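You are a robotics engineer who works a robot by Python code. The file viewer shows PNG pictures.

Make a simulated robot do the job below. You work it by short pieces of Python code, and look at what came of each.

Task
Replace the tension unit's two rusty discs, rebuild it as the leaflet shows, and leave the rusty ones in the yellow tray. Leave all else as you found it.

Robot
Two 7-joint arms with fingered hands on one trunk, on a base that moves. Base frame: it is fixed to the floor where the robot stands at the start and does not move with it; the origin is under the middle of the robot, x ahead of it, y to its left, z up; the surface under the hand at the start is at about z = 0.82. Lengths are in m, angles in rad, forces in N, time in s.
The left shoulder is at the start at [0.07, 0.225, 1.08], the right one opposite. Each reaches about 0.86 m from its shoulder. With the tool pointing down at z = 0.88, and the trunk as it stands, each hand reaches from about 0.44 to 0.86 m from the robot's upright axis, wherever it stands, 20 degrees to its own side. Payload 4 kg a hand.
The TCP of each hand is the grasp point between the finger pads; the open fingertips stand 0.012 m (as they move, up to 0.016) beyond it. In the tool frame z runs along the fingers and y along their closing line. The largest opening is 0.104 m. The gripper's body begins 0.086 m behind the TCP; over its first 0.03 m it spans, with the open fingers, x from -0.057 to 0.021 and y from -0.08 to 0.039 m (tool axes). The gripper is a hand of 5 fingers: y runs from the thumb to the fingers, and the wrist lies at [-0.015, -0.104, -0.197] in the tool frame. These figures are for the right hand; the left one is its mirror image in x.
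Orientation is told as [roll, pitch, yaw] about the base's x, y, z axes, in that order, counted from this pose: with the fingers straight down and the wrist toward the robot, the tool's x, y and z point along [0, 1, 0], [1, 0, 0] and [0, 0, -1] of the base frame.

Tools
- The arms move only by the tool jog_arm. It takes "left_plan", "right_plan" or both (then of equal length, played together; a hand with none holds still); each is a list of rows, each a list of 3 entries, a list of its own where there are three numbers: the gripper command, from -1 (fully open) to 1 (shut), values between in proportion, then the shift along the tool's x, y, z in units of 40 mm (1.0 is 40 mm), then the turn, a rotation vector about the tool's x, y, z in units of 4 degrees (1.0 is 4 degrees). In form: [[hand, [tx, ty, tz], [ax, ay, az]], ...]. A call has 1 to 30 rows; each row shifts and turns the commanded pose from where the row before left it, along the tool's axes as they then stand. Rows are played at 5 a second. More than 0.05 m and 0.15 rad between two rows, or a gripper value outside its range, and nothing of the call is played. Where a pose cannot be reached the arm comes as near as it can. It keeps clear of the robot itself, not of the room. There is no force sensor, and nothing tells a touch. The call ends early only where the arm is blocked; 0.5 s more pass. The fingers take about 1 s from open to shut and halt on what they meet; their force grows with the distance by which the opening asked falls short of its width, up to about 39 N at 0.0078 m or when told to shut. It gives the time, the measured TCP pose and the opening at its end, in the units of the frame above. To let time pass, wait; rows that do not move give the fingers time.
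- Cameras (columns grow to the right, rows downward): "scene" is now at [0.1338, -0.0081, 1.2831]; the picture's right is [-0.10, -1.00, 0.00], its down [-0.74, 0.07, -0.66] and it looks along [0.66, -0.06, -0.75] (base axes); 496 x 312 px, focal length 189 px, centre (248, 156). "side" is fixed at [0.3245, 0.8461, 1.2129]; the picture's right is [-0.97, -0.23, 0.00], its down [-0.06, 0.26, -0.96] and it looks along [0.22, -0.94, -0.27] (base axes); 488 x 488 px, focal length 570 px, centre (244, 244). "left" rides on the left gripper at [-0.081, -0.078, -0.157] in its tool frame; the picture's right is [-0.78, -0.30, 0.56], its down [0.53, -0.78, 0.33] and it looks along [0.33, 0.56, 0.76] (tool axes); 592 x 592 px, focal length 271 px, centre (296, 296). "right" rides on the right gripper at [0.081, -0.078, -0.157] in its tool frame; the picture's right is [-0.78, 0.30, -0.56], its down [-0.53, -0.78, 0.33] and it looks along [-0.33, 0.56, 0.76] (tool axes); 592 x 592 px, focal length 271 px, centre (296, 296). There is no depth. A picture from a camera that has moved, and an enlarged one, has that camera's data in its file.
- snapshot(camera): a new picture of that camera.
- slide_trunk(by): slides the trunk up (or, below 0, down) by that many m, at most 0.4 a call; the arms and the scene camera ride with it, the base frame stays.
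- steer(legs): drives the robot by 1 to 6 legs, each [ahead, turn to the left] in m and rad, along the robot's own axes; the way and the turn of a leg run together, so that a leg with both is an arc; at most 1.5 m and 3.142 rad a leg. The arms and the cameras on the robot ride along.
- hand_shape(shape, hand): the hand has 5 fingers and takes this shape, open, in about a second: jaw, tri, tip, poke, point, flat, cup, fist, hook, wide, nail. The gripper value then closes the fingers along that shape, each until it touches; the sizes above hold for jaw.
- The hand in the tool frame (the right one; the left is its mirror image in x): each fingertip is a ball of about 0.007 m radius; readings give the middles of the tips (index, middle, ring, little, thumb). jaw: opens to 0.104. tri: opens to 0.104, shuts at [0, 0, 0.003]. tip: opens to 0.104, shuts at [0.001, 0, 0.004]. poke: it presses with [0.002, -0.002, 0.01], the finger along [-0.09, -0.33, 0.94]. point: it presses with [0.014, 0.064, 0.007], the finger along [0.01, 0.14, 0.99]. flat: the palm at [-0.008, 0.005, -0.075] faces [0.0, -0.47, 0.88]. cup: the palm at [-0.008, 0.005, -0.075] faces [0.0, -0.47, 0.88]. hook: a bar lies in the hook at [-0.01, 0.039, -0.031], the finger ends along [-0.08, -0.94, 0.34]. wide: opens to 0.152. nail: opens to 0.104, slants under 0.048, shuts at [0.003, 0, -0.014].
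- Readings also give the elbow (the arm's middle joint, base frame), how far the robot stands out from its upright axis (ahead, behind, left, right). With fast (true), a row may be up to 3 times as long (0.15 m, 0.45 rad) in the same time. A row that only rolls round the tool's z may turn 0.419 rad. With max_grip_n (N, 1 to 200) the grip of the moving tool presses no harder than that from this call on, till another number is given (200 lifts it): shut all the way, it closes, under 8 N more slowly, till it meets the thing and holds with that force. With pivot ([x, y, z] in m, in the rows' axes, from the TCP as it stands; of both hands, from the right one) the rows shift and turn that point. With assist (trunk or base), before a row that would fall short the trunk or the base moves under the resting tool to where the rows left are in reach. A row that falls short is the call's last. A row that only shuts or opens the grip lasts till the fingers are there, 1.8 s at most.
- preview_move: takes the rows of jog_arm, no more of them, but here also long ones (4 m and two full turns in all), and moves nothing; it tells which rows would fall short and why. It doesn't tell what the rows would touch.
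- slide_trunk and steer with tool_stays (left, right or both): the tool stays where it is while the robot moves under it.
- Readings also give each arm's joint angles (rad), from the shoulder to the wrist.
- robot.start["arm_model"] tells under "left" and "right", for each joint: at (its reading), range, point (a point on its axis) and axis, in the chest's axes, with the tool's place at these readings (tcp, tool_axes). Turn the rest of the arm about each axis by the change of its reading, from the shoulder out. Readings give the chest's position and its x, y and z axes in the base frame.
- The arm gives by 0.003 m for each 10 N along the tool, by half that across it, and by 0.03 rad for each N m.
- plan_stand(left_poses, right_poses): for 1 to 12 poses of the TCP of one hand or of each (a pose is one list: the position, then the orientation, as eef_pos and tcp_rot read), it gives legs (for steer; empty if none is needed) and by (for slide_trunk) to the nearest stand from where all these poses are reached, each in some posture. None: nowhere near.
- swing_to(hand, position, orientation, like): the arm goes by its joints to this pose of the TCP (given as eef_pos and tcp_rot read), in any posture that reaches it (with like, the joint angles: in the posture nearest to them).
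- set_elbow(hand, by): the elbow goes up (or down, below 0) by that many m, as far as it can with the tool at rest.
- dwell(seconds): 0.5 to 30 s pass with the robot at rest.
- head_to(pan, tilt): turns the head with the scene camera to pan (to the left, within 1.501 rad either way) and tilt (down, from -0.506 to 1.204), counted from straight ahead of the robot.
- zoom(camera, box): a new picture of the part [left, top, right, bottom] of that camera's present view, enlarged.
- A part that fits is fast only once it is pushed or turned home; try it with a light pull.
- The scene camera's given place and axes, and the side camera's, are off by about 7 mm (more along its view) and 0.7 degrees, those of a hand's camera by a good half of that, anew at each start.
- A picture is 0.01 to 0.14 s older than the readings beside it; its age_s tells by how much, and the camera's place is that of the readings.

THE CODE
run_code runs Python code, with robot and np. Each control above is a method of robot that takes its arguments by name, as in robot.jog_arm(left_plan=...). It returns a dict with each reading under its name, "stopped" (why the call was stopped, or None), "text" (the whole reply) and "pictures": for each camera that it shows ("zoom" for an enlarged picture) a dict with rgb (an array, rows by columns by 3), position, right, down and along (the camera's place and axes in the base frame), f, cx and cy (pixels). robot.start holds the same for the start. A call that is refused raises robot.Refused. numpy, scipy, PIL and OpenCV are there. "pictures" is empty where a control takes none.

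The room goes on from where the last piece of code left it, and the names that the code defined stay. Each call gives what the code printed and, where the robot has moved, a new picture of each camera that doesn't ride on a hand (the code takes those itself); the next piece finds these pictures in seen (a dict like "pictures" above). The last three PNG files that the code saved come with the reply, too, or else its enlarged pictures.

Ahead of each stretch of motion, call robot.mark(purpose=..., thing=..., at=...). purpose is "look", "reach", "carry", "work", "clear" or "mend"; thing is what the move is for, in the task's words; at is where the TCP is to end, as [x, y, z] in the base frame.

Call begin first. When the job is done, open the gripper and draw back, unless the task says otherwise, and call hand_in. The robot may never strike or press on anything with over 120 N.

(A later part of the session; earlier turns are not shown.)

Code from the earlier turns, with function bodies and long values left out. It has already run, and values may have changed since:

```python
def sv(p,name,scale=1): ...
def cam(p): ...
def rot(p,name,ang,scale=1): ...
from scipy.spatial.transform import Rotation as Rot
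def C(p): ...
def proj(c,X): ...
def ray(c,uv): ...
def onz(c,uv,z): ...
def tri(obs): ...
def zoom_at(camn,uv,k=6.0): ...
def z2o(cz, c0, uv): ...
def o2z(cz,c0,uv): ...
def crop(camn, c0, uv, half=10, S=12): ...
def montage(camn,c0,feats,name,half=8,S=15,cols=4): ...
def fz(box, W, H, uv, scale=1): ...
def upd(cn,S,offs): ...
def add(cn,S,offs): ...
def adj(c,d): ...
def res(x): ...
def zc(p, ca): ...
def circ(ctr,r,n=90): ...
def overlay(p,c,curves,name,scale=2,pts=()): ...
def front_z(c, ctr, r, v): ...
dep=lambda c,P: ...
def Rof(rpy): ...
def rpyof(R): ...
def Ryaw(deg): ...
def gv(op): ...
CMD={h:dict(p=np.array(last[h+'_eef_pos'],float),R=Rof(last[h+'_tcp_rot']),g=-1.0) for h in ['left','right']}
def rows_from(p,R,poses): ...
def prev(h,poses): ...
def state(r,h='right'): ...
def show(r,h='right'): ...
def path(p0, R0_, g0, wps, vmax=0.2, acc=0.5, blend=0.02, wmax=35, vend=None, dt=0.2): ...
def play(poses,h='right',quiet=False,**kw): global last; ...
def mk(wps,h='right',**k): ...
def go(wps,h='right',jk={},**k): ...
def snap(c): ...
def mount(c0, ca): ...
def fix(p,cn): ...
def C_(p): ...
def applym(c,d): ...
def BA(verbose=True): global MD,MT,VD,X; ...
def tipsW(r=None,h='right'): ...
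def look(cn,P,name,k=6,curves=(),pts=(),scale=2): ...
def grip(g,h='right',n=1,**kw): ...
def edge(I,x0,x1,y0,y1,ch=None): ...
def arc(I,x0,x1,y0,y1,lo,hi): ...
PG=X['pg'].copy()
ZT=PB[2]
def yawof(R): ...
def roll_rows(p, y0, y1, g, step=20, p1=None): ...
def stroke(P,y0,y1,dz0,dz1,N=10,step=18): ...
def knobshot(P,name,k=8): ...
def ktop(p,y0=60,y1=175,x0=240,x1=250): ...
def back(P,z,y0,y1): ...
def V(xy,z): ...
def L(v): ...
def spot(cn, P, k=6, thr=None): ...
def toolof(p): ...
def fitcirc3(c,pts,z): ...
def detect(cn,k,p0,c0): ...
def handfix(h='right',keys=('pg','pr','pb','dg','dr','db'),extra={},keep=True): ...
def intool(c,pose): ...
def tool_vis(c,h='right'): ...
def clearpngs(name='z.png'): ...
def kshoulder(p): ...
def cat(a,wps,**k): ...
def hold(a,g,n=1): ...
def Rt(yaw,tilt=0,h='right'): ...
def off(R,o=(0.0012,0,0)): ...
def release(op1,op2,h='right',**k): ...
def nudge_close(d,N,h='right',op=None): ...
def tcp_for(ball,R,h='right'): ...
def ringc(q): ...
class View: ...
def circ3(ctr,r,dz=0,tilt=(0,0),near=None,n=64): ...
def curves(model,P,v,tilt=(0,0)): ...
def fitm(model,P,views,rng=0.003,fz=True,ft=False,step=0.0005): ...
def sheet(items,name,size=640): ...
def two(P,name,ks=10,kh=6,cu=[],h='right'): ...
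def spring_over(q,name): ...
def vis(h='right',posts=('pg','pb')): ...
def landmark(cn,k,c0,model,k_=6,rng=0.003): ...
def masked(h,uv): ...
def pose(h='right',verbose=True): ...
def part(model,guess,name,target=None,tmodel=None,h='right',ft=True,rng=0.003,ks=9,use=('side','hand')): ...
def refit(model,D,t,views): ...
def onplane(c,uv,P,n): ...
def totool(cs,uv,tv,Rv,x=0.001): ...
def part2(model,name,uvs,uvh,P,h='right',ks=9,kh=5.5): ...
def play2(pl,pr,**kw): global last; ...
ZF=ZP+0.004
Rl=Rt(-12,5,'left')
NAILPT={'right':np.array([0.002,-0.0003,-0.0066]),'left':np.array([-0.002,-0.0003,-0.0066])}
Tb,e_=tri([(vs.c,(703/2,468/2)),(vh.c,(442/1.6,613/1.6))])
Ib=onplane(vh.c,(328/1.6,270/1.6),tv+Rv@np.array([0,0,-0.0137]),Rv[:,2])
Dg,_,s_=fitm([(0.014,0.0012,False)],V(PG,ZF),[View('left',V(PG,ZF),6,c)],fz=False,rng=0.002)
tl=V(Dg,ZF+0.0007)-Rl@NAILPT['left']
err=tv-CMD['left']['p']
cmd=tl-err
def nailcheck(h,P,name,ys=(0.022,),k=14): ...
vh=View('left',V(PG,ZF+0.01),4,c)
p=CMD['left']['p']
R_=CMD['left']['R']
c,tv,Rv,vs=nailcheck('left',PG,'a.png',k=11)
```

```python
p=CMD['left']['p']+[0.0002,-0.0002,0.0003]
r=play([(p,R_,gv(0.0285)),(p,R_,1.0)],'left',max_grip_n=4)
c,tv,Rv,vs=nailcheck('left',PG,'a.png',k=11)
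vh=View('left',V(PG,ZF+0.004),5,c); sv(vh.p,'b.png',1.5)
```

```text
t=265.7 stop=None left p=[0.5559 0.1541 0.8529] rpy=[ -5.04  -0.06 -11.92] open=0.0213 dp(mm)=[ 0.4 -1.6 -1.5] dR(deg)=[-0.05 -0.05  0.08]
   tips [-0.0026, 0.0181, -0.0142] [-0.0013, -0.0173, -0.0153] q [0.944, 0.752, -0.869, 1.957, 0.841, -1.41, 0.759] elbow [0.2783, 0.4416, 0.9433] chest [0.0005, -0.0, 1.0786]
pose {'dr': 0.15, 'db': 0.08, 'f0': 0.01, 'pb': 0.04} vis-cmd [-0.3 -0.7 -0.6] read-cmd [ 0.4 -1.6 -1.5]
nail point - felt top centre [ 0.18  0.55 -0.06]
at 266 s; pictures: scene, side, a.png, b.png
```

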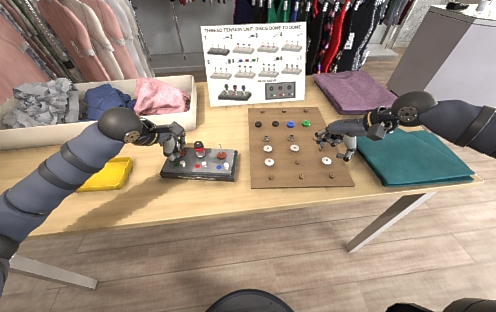

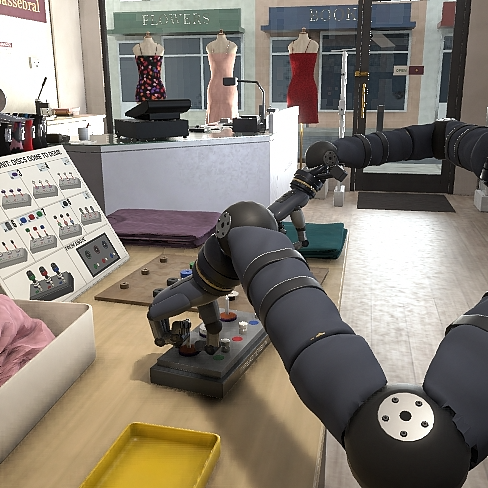

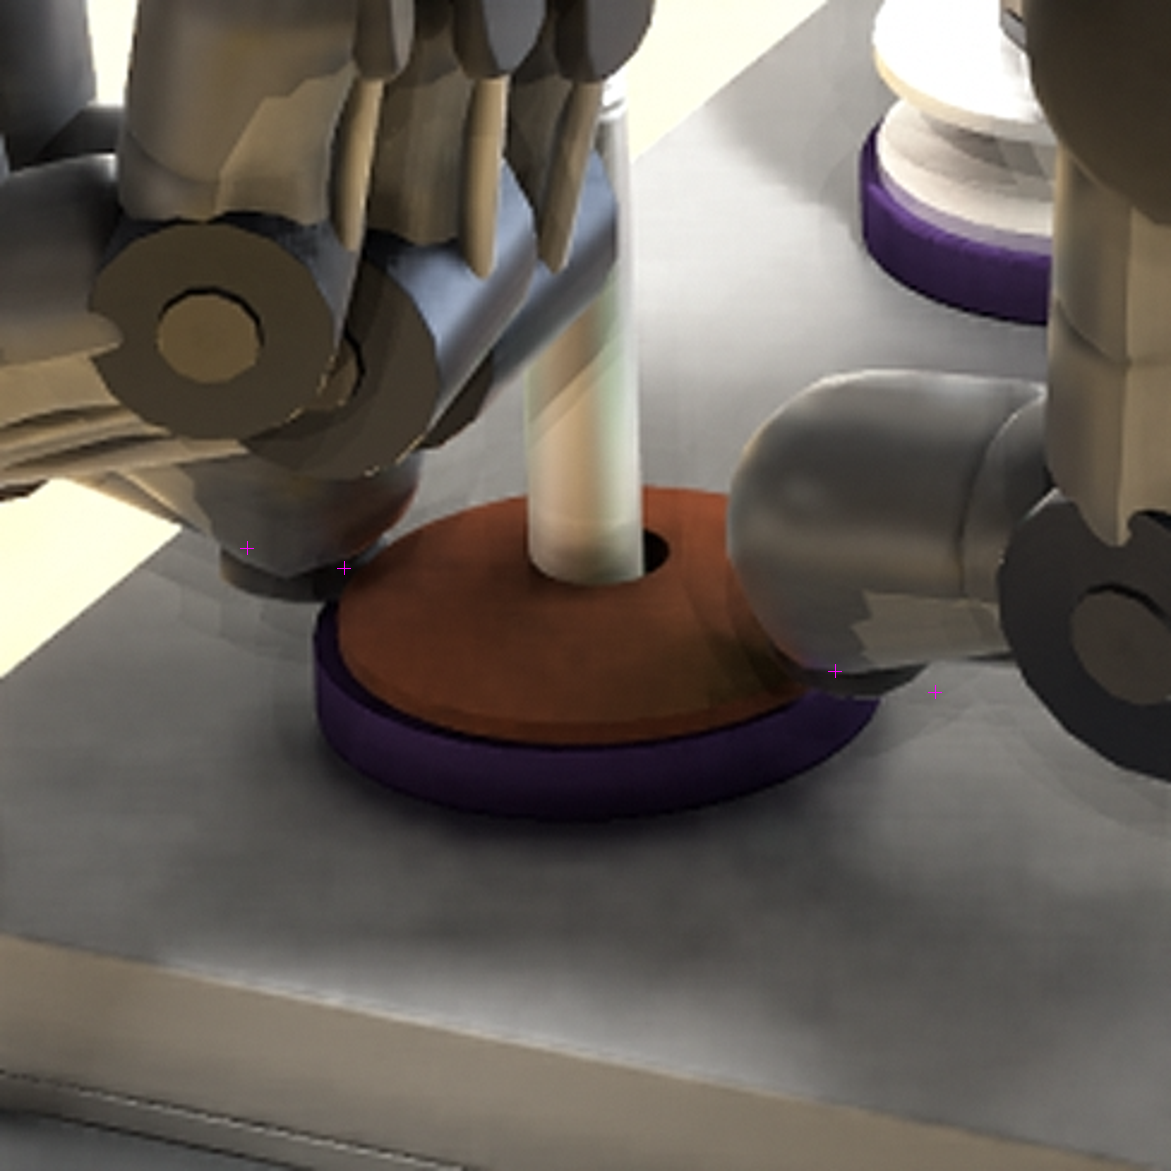

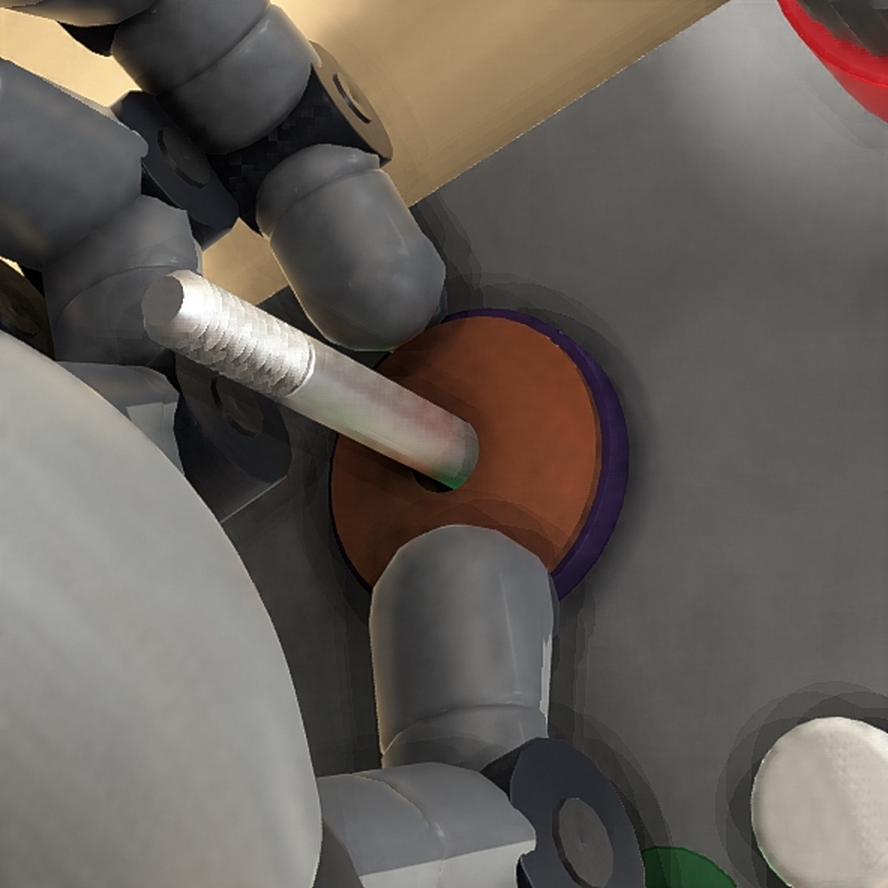

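```python
robot.mark(purpose='carry',thing="green post's rusty disc to the yellow tray",at=[0.535,0.375,0.826])
r=go([(CMD['left']['p']+[0.0003,0,0.006],)],'left',vmax=0.012,acc=0.06)
c,tv,Rv,vs=nailcheck('left',PG,'a.png',k=11)
vh=View('left',V(PG,ZF+0.006),5,c); sv(vh.p,'b.png',1.5)
```

```text
t=267.0 stop=None left p=[0.5556 0.1541 0.8594] rpy=[ -5.04  -0.17 -11.92] open=0.0056 dp(mm)=[-0.2 -1.6 -1. ] dR(deg)=[-0.08 -0.16  0.08]
   tips [-0.004, 0.009, -0.0128] [-0.0018, -0.0111, -0.0139] q [0.958, 0.749, -0.864, 1.957, 0.852, -1.424, 0.757] elbow [0.2825, 0.4381, 0.9442] chest [0.0001, -0.0, 1.0786]
pose {'dg': 0.12, 'dr': 0.08, 'db': 0.12, 'f0': 0.04, 'pb': 0.08} vis-cmd [-0.8 -0.9  0.4] read-cmd [-0.2 -1.6 -1. ]
nail point - felt top centre [0.02 0.39 6.95]
at 267 s; pictures: scene, side, a.png, b.png
```

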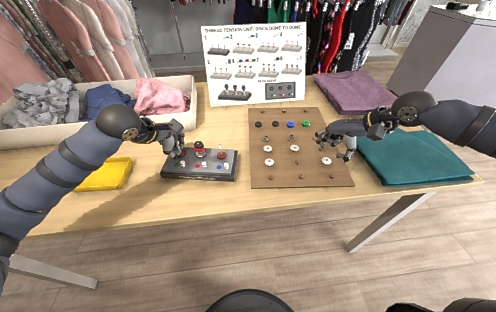

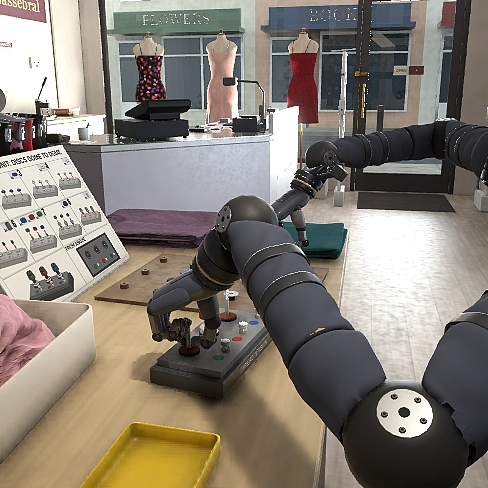

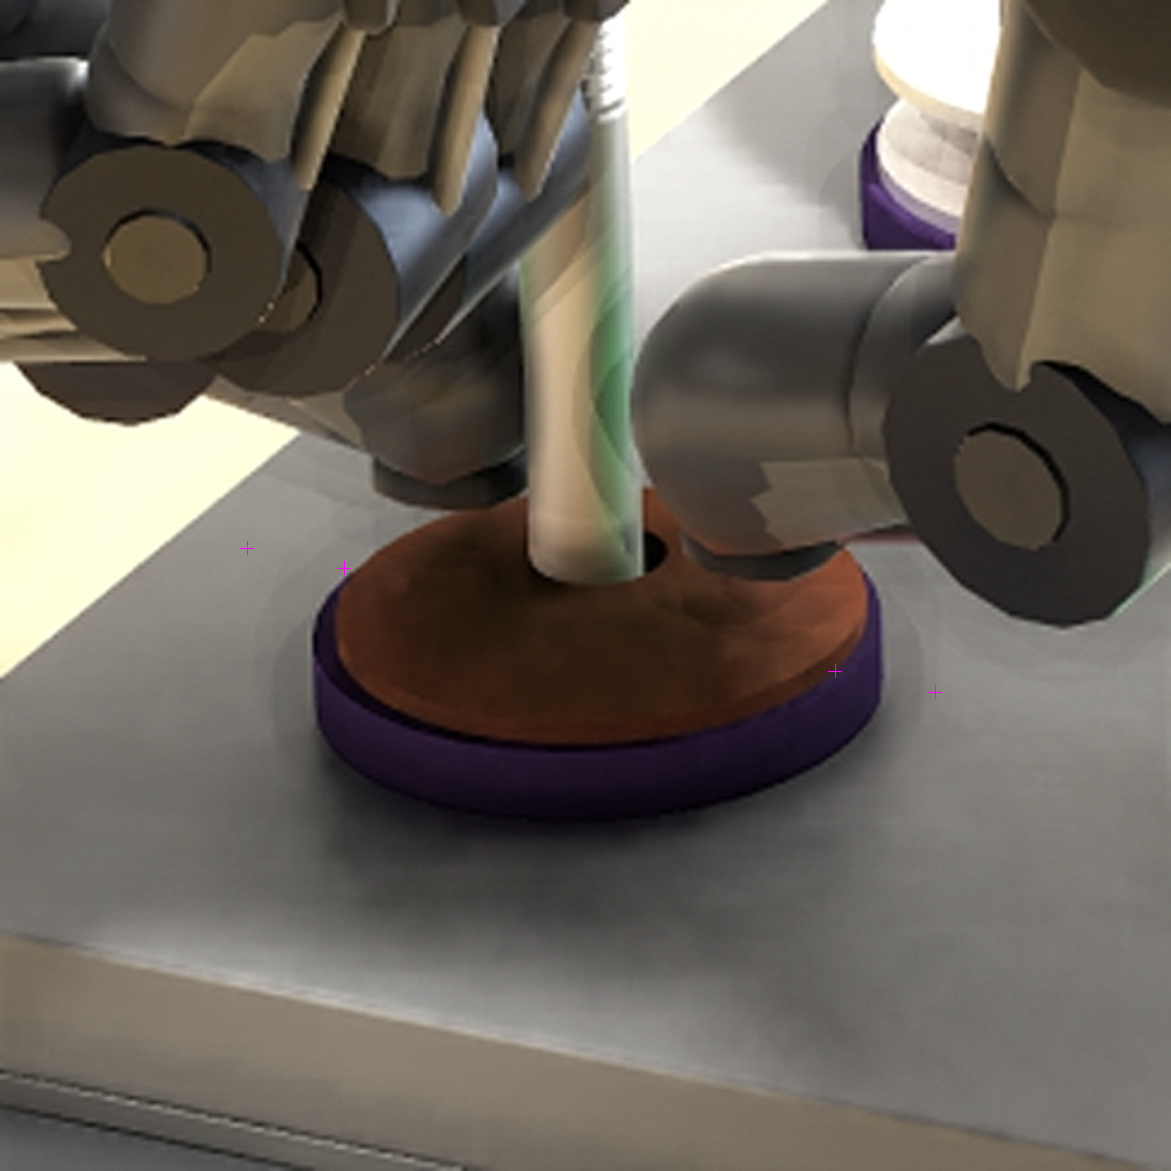

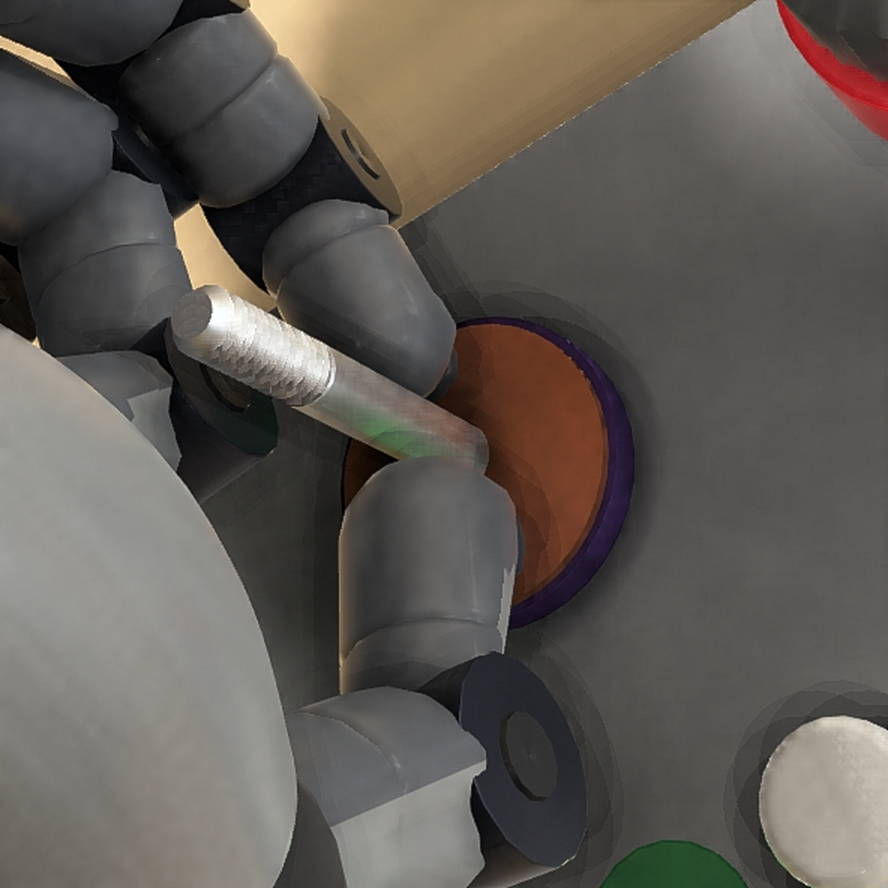

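```python
robot.mark(purpose='mend',thing="green post's rusty disc, gripped anew",at=L(tl))
p_look=CMD['left']['p']-[0.0003,0,0.006]-[0.0002,-0.0002,0.0003]
Rl2=Rl@Rot.from_rotvec([np.radians(-0.8),0,0]).as_matrix()
pn=p_look+[0.0003,-0.0004,-0.0003]
p=CMD['left']['p']
r=play([(p,Rl,gv(0.020)),(p,Rl,gv(0.0295))],'left',quiet=True)
r=go([(pn,Rl2)],'left',vmax=0.012,acc=0.06)
c,tv,Rv,vs=nailcheck('left',PG,'a.png',k=11)
```

```text
t=269.0 stop=None left p=[0.556  0.1548 0.8541] rpy=[ -4.93  -0.63 -11.92] open=0.0291 dp(mm)=[ 0.4 -0.7  0.3] dR(deg)=[0.11 0.15 0.01]
   tips [-0.0017, 0.0227, -0.0141] [-0.0024, -0.0235, -0.014] q [0.939, 0.752, -0.869, 1.96, 0.831, -1.403, 0.759] elbow [0.2783, 0.4417, 0.9437] chest [0.0001, -0.0, 1.0786]
pose {'dr': 0.16, 'db': 0.07, 'f0': 0.04, 'pb': 0.05} vis-cmd [-0.  -0.9  0.2] read-cmd [ 0.4 -0.7  0.3]
nail point - felt top centre [0.54 0.2  0.12]
at 269 s; pictures: scene, side, a.png
```

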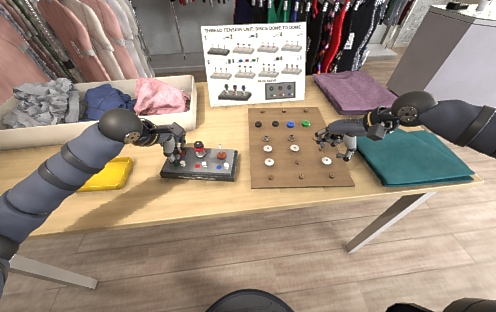

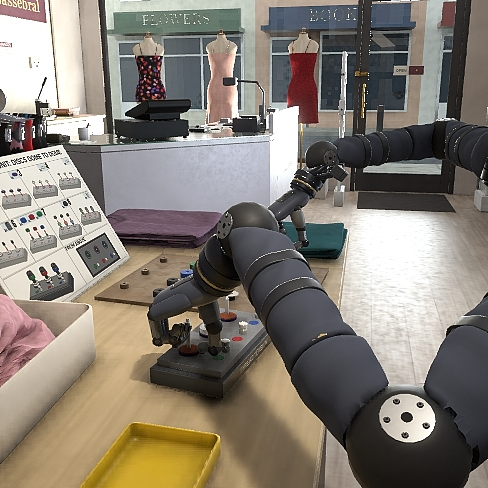

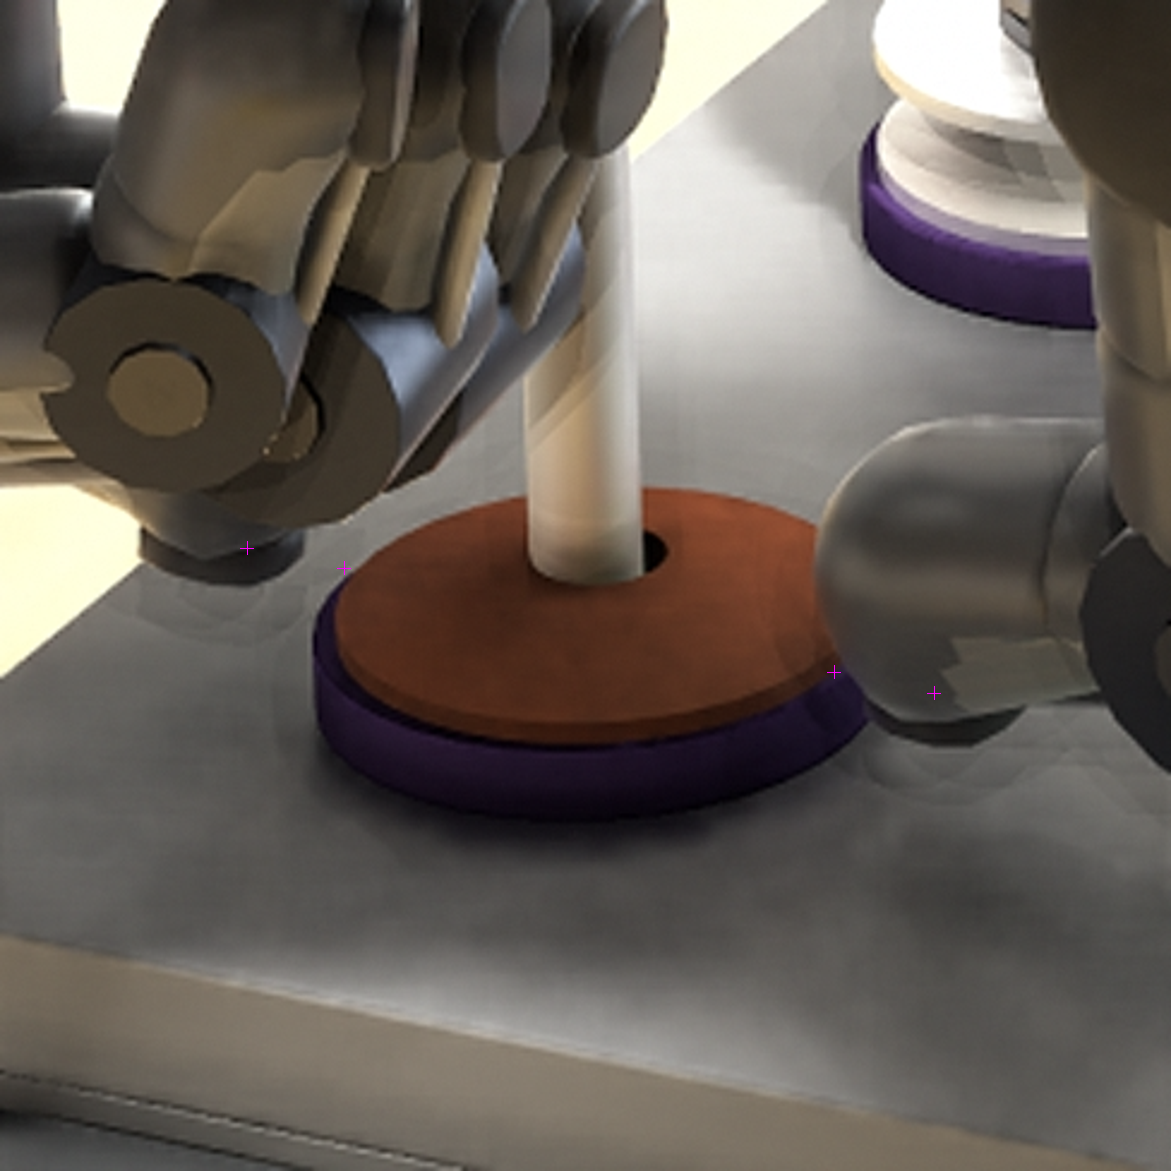

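```python
p=CMD['left']['p']+[-0.0006,0.0001,-0.0002]
r=play([(p,Rl2,gv(0.0295)),(p,Rl2,1.0)],'left',max_grip_n=4)
c,tv,Rv,vs=nailcheck('left',PG,'a.png',k=11)
vh=View('left',V(PG,ZF+0.004),5,c); sv(vh.p,'b.png',1.5)
```

```text
t=270.3 stop=None left p=[0.5558 0.1548 0.854 ] rpy=[ -4.93  -0.63 -11.92] open=0.023 dp(mm)=[ 0.8 -0.8  0.4] dR(deg)=[0.11 0.15 0.01]
   tips [-0.0021, 0.0192, -0.0133] [-0.0014, -0.0189, -0.0151] q [0.939, 0.754, -0.869, 1.962, 0.831, -1.403, 0.761] elbow [0.2822, 0.4367, 0.9421] chest [0.0003, -0.0, 1.0786]
pose {'dr': 0.18, 'db': 0.08, 'f0': 0.04, 'pb': 0.05} vis-cmd [ 0.3 -0.9 -0.4] read-cmd [ 0.8 -0.8  0.4]
nail point - felt top centre [ 0.26  0.22 -0.62]
at 270 s; pictures: scene, side, a.png, b.png
```

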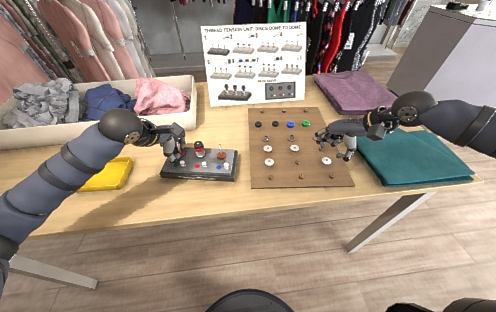

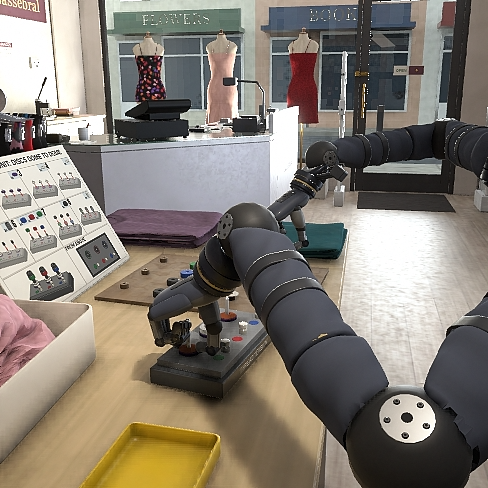

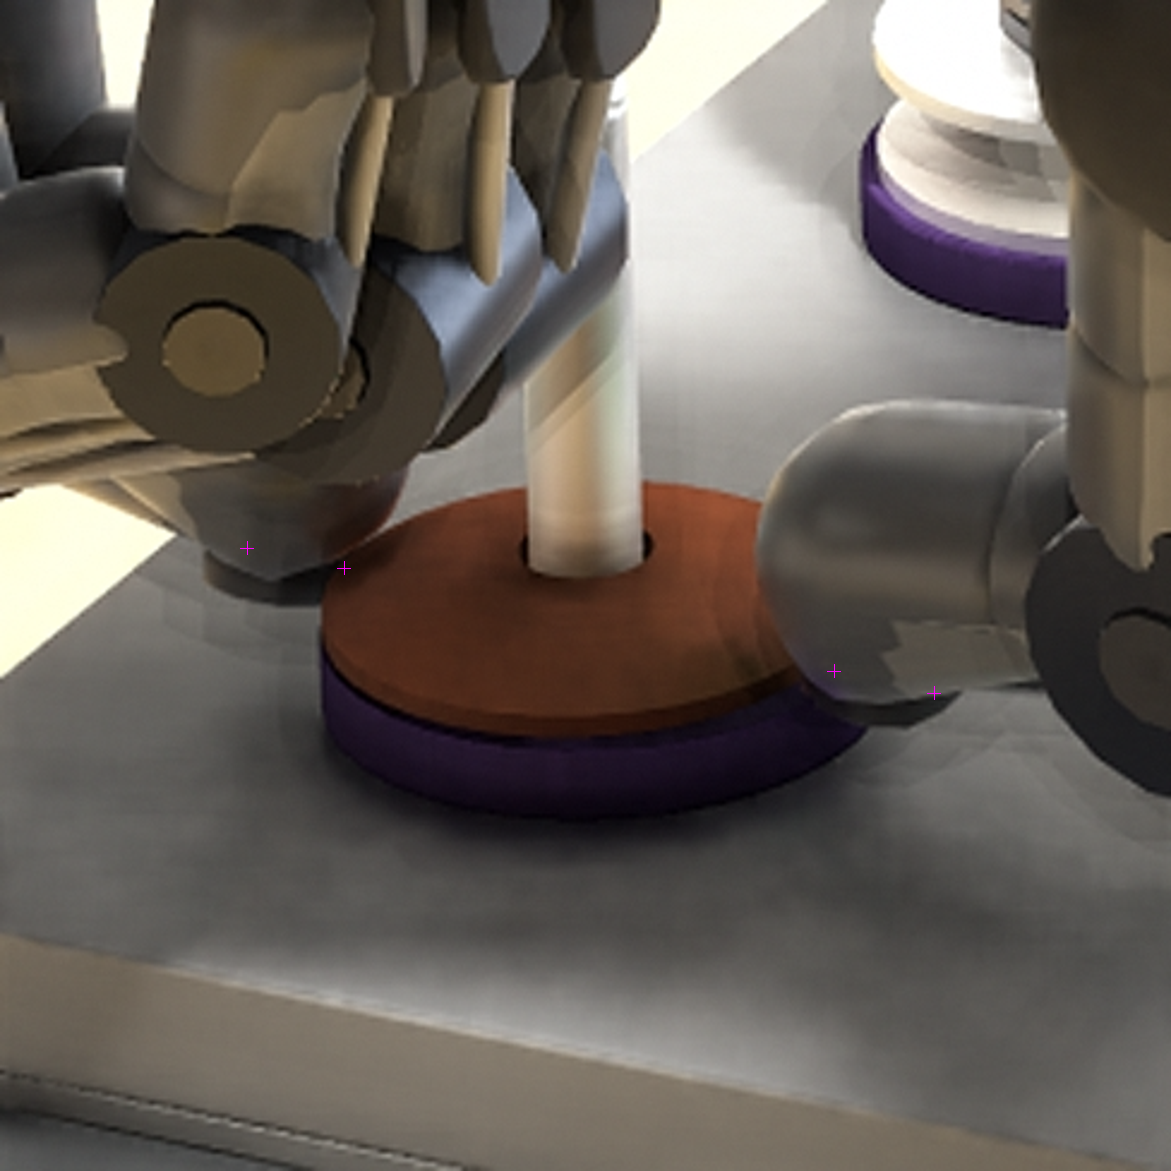

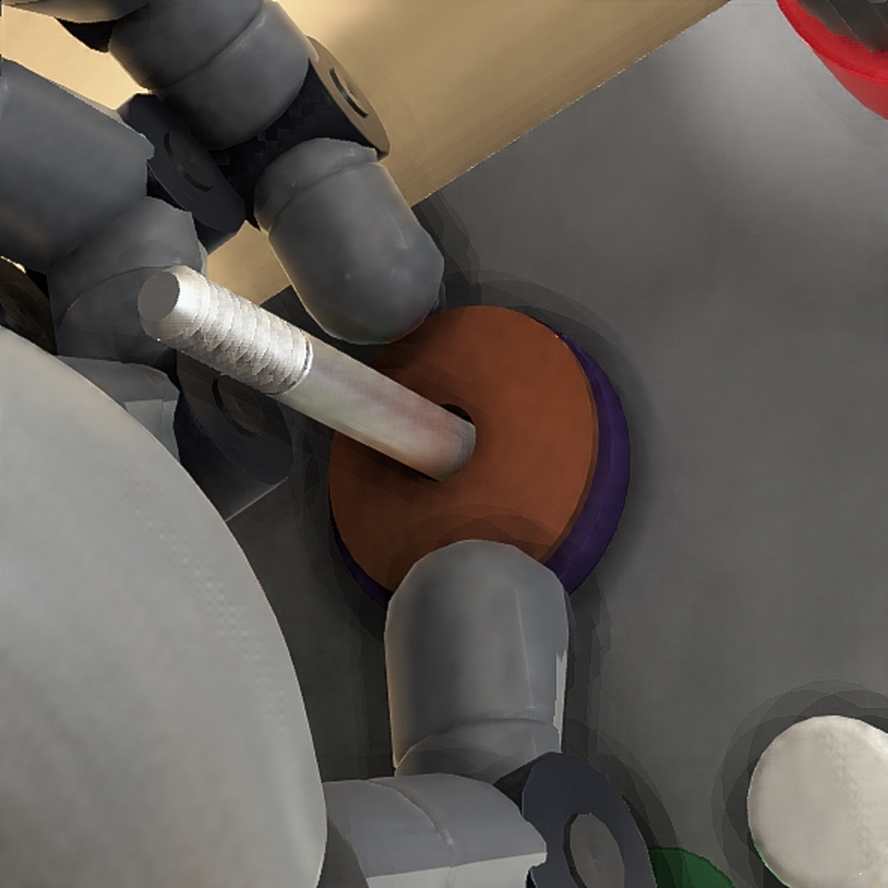

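```python
robot.mark(purpose='carry',thing="green post's rusty disc to the yellow tray",at=[0.535,0.375,0.826])
r=go([(CMD['left']['p']+[0.0002,0,0.006],)],'left',vmax=0.012,acc=0.06)
c,tv,Rv,vs=nailcheck('left',PG,'a.png',k=11)
vh=View('left',V(PG,ZF+0.006),5,c); sv(vh.p,'b.png',1.5)
```

```text
t=271.3 stop=None left p=[0.555  0.1541 0.8584] rpy=[ -4.93  -0.63 -11.92] open=0.0228 dp(mm)=[-0.2 -1.5 -1.2] dR(deg)=[0.11 0.15 0.01]
   tips [-0.0028, 0.0195, -0.0128] [-0.0014, -0.0189, -0.0151] q [0.949, 0.752, -0.864, 1.965, 0.84, -1.415, 0.761] elbow [0.2811, 0.4405, 0.9436] chest [0.0001, -0.0, 1.0786]
pose {'dr': 0.15, 'db': 0.08, 'f0': 0.04, 'pb': 0.05} vis-cmd [-0.6 -0.7 -1.2] read-cmd [-0.2 -1.5 -1.2]
nail point - felt top centre [-0.42  0.44  4.51]
at 271 s; pictures: scene, side, a.png, b.png
```

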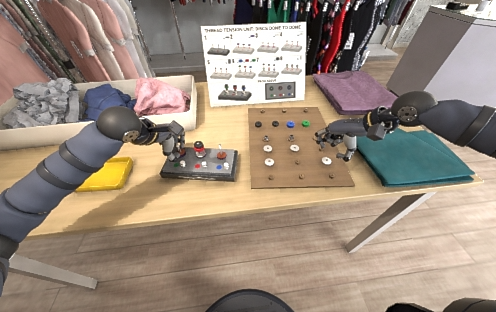

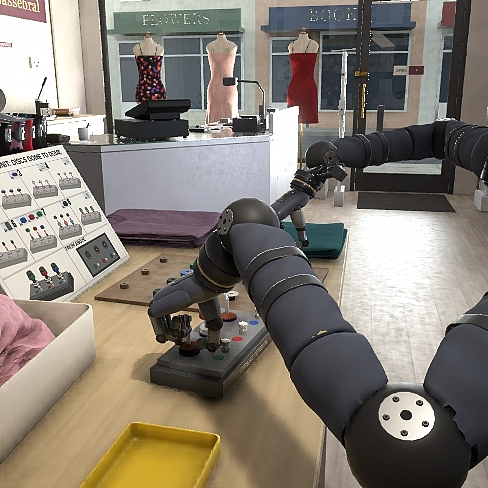

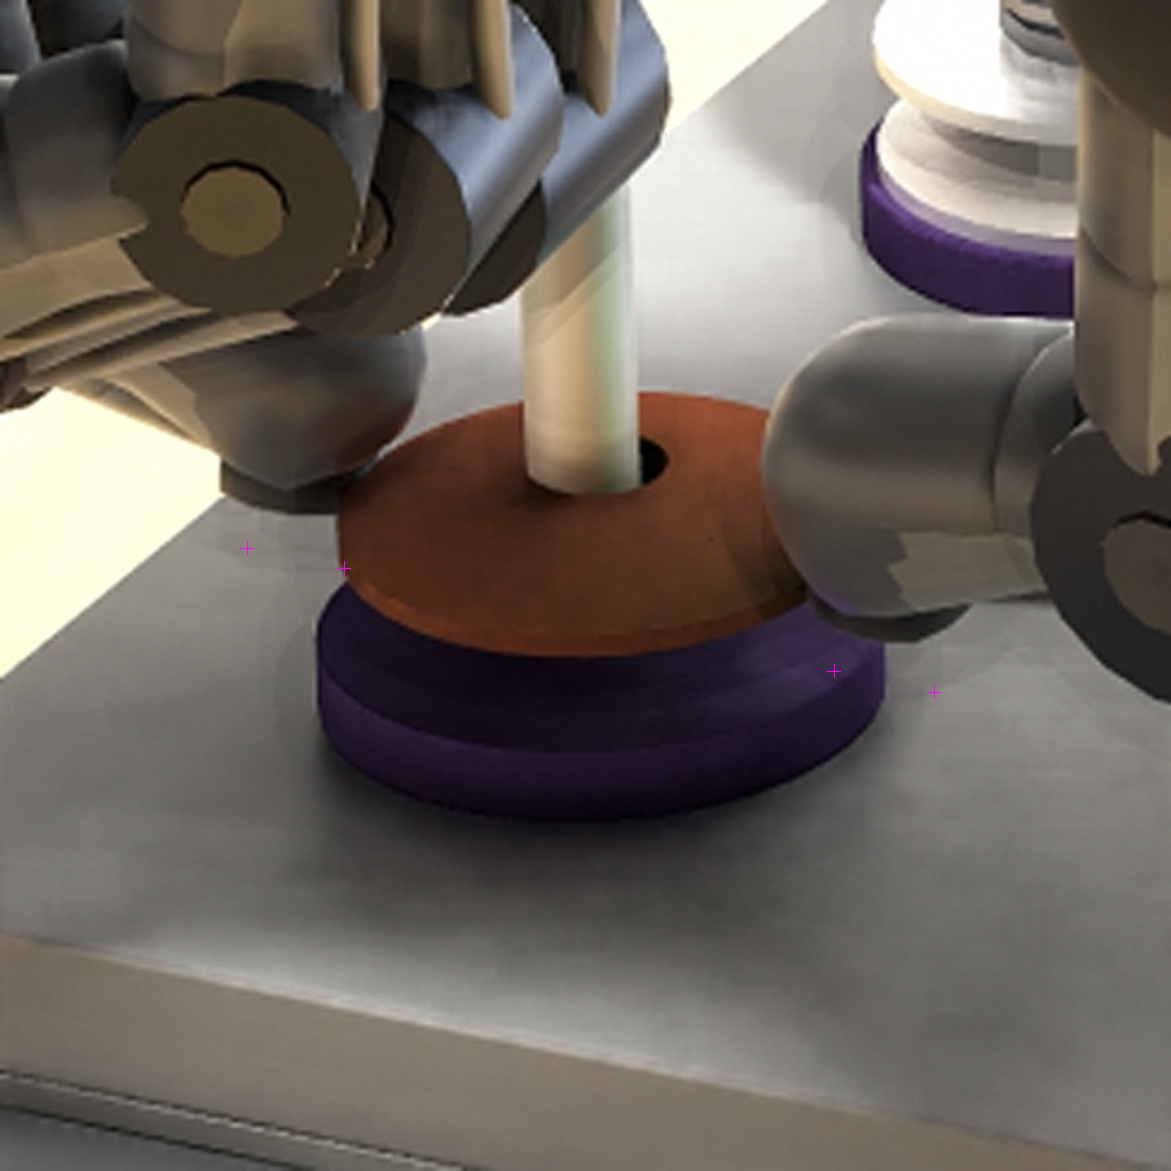

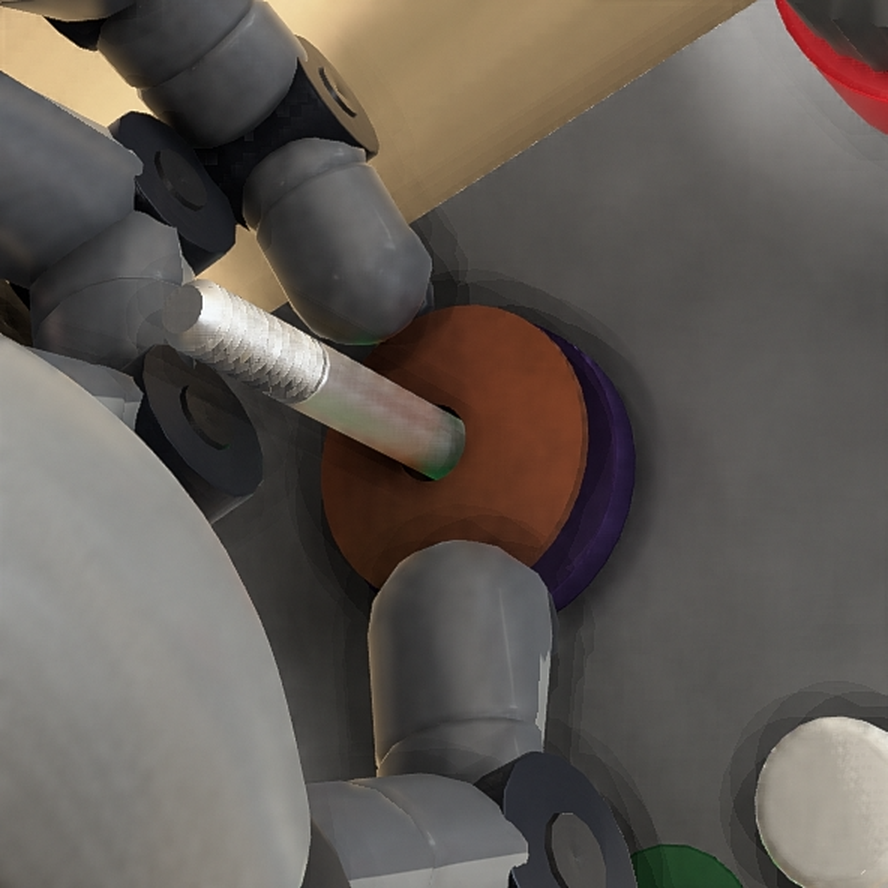

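```python
p=CMD['left']['p']+[0.0005,-0.0001,0]
r=go([(p+[0,0,0.003],),(p+[0,0,0.047],)],'left',vmax=0.03,acc=0.1)
_=look('side',V(PG,ZT),'a.png',8)
Rtr=Rt(-75,0,'left')
T1=np.array([0.534,0.384,0.8245+0.004])-Rtr@NAILPT['left']
a=mk([(V(PG+[-0.003,0.03,0],0.915),Rt(-18,4,'left')),(V(T1+[0,-0.03,0],0.885),Rt(-68,0,'left')),(V(T1,0.86),Rtr),(T1+[0,0,0.006],Rtr)],'left',vmax=0.14,acc=0.2,wmax=35)
a=cat(a,[(T1,)],vmax=0.02,acc=0.1)
print(len(a),prev('left',a))
```

```text
t=273.8 stop=None left p=[0.5556 0.1543 0.9059] rpy=[ -4.93  -0.63 -11.92] open=0.0 dp(mm)=[-0.1 -1.2 -0.7] dR(deg)=[0.11 0.15 0.01]
   tips [-0.0046, 0.0055, -0.013] [-0.0017, -0.0074, -0.0138] q [1.051, 0.738, -0.84, 1.965, 0.918, -1.506, 0.763] elbow [0.2964, 0.4364, 0.9667] chest [-0.0002, 0.0, 1.0808]
18 every row is in reach
left fingertips at the last pose, as now bent (base frame): [[0.531, 0.377, 0.835], [0.542, 0.389, 0.869], [0.556, 0.396, 0.877], [0.567, 0.401, 0.884], [0.53, 0.389, 0.836]]
at 274 s; pictures: scene, side, a.png
```

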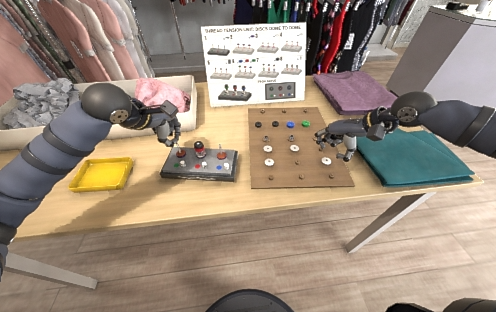

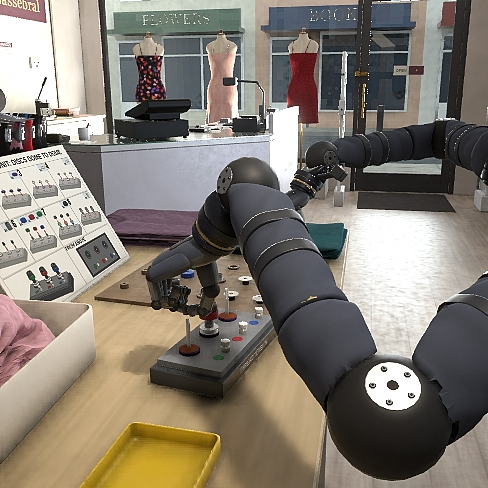

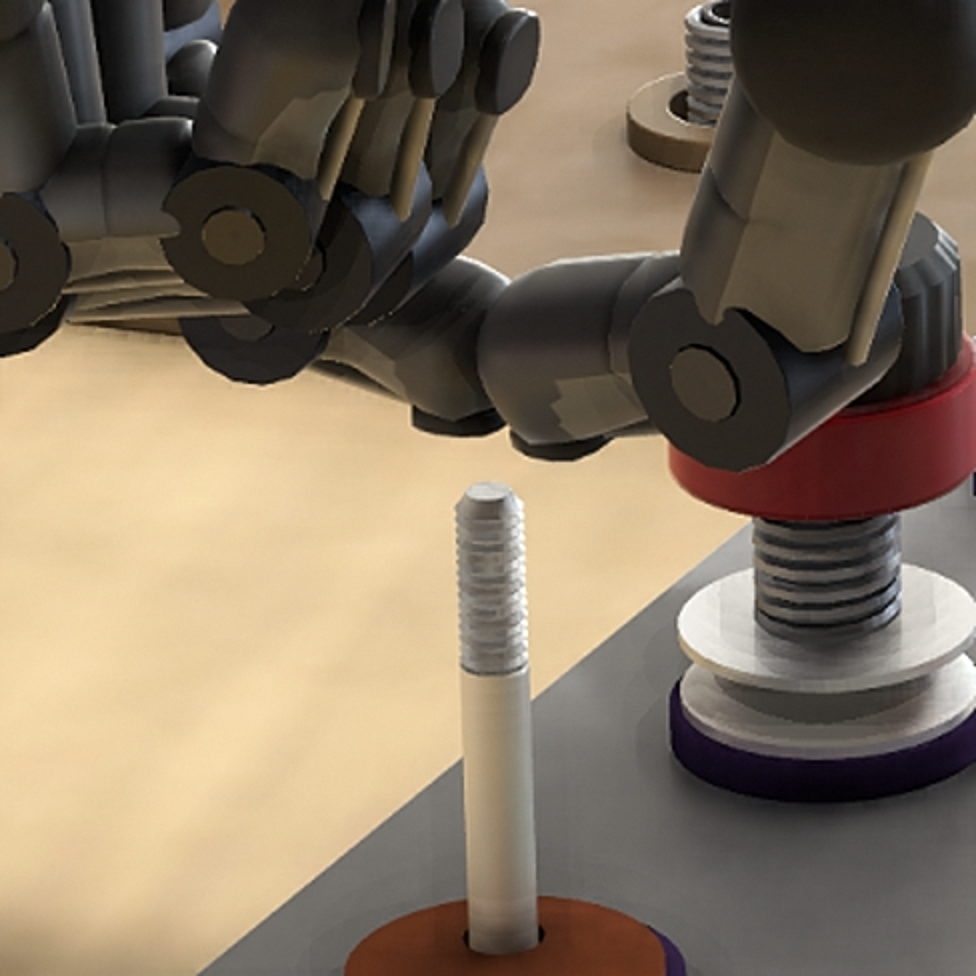

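```python
robot.mark(purpose='mend',thing="green post's rusty disc, gripped anew",at=L(tl))
p2=pn+[-0.0006,0.0001,-0.0002]
p=CMD['left']['p']
c,tv,Rv=pose('left')
Dg,_,s_=fitm([(0.014,0.0012,False)],V(PG,ZF),[View('left',V(PG,ZF),6,c)],fz=False,rng=0.002); print('rusty disc',np.round((Dg-V(PG,ZF))*1000,2),s_)
pd=p2+[0.0002,-0.0002,0]
r=play([(p,Rl2,gv(0.018)),(p,Rl2,gv(0.0298))],'left',quiet=True)
a=mk([(V(pd,0.895),),(V(pd,0.863),)],'left',vmax=0.05,acc=0.15); a=cat(a,[(pd,)],vmax=0.015,acc=0.06)
r=play(a,'left')
c,tv,Rv,vs=nailcheck('left',PG,'a.png',k=11)
```

```text
pose {'dg': 0.13, 'dr': 0.11, 'db': 0.09, 'pr': 0.27, 'f0': 0.06, 'pb': 0.15} vis-cmd [-0.5 -1.7 -0.7] read-cmd [-0.1 -1.2 -0.7]
rusty disc [ 0.06 -0.09  0.  ] 0.8845883495036544
t=277.5 stop=None left p=[0.5555 0.1541 0.8526] rpy=[ -4.93  -0.63 -11.92] open=0.0296 dp(mm)=[ 0.3 -1.3 -1. ] dR(deg)=[0.11 0.15 0.01]
   tips [-0.0016, 0.0216, -0.0139] [-0.0022, -0.0234, -0.0148] q [0.939, 0.754, -0.873, 1.962, 0.831, -1.4, 0.764] elbow [0.2803, 0.4393, 0.9443] chest [-0.0002, 0.0, 1.0808]
pose {'dr': 0.15, 'db': 0.08, 'f0': 0.03, 'pb': 0.01} vis-cmd [-0.3 -1.1  0.1] read-cmd [ 0.3 -1.3 -1. ]
nail point - felt top centre [-0.19 -0.16 -0.16]
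at 278 s; pictures: scene, side, a.png
```

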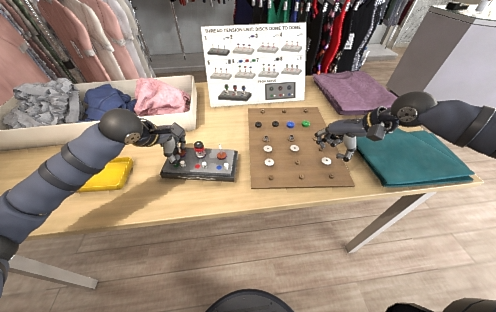

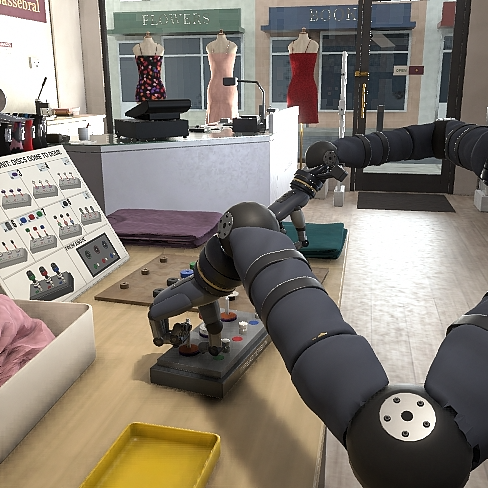

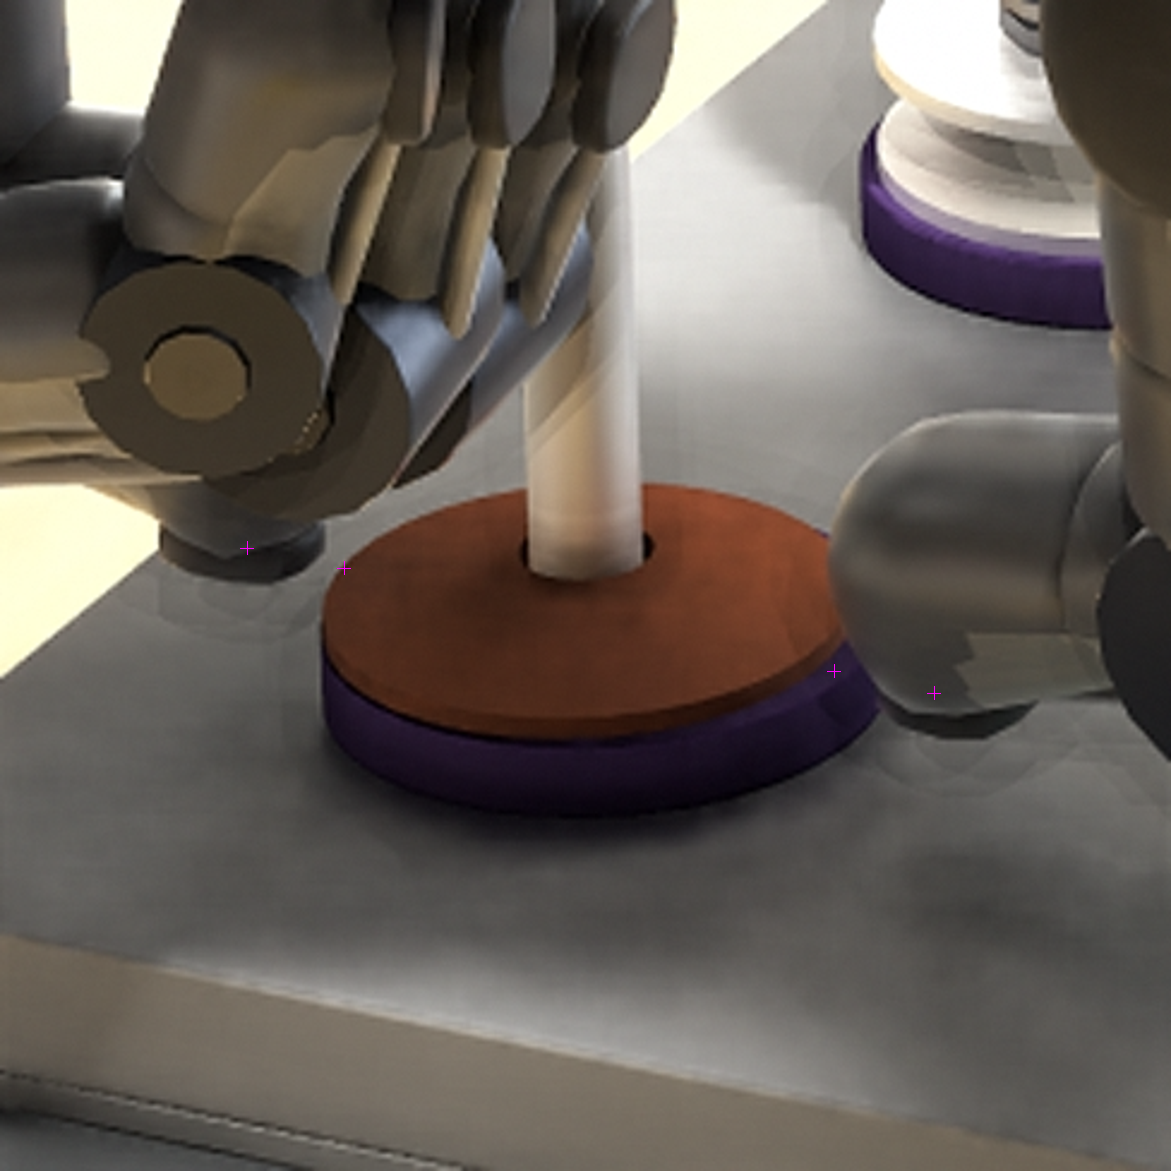

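```python
p=CMD['left']['p']+[0.0003,0.0001,-0.0007]
r=play([(p,Rl2,gv(0.0298)),(p,Rl2,gv(0.0298)),(p,Rl2,1.0)],'left',max_grip_n=3)
c,tv,Rv,vs=nailcheck('left',PG,'a.png',k=11)
vh=View('left',V(PG,ZF+0.004),6,c); sv(vh.p,'b.png',1.5)
```

```text
t=279.2 stop=None left p=[0.5555 0.1532 0.8526] rpy=[ -4.93  -0.63 -11.92] open=0.0223 dp(mm)=[ 0.  -2.3 -0.3] dR(deg)=[0.11 0.15 0.01]
   tips [-0.0021, 0.0171, -0.0143] [-0.0021, -0.0196, -0.0152] q [0.941, 0.754, -0.873, 1.96, 0.831, -1.4, 0.763] elbow [0.2803, 0.4393, 0.9443] chest [-0.0001, 0.0, 1.0808]
pose {'dr': 0.12, 'db': 0.09, 'f0': 0.05, 'pb': 0.02} vis-cmd [ 0.1 -1.   0.5] read-cmd [ 0.  -2.3 -0.3]
nail point - felt top centre [ 0.53  0.08 -0.43]
at 279 s; pictures: scene, side, a.png, b.png
```

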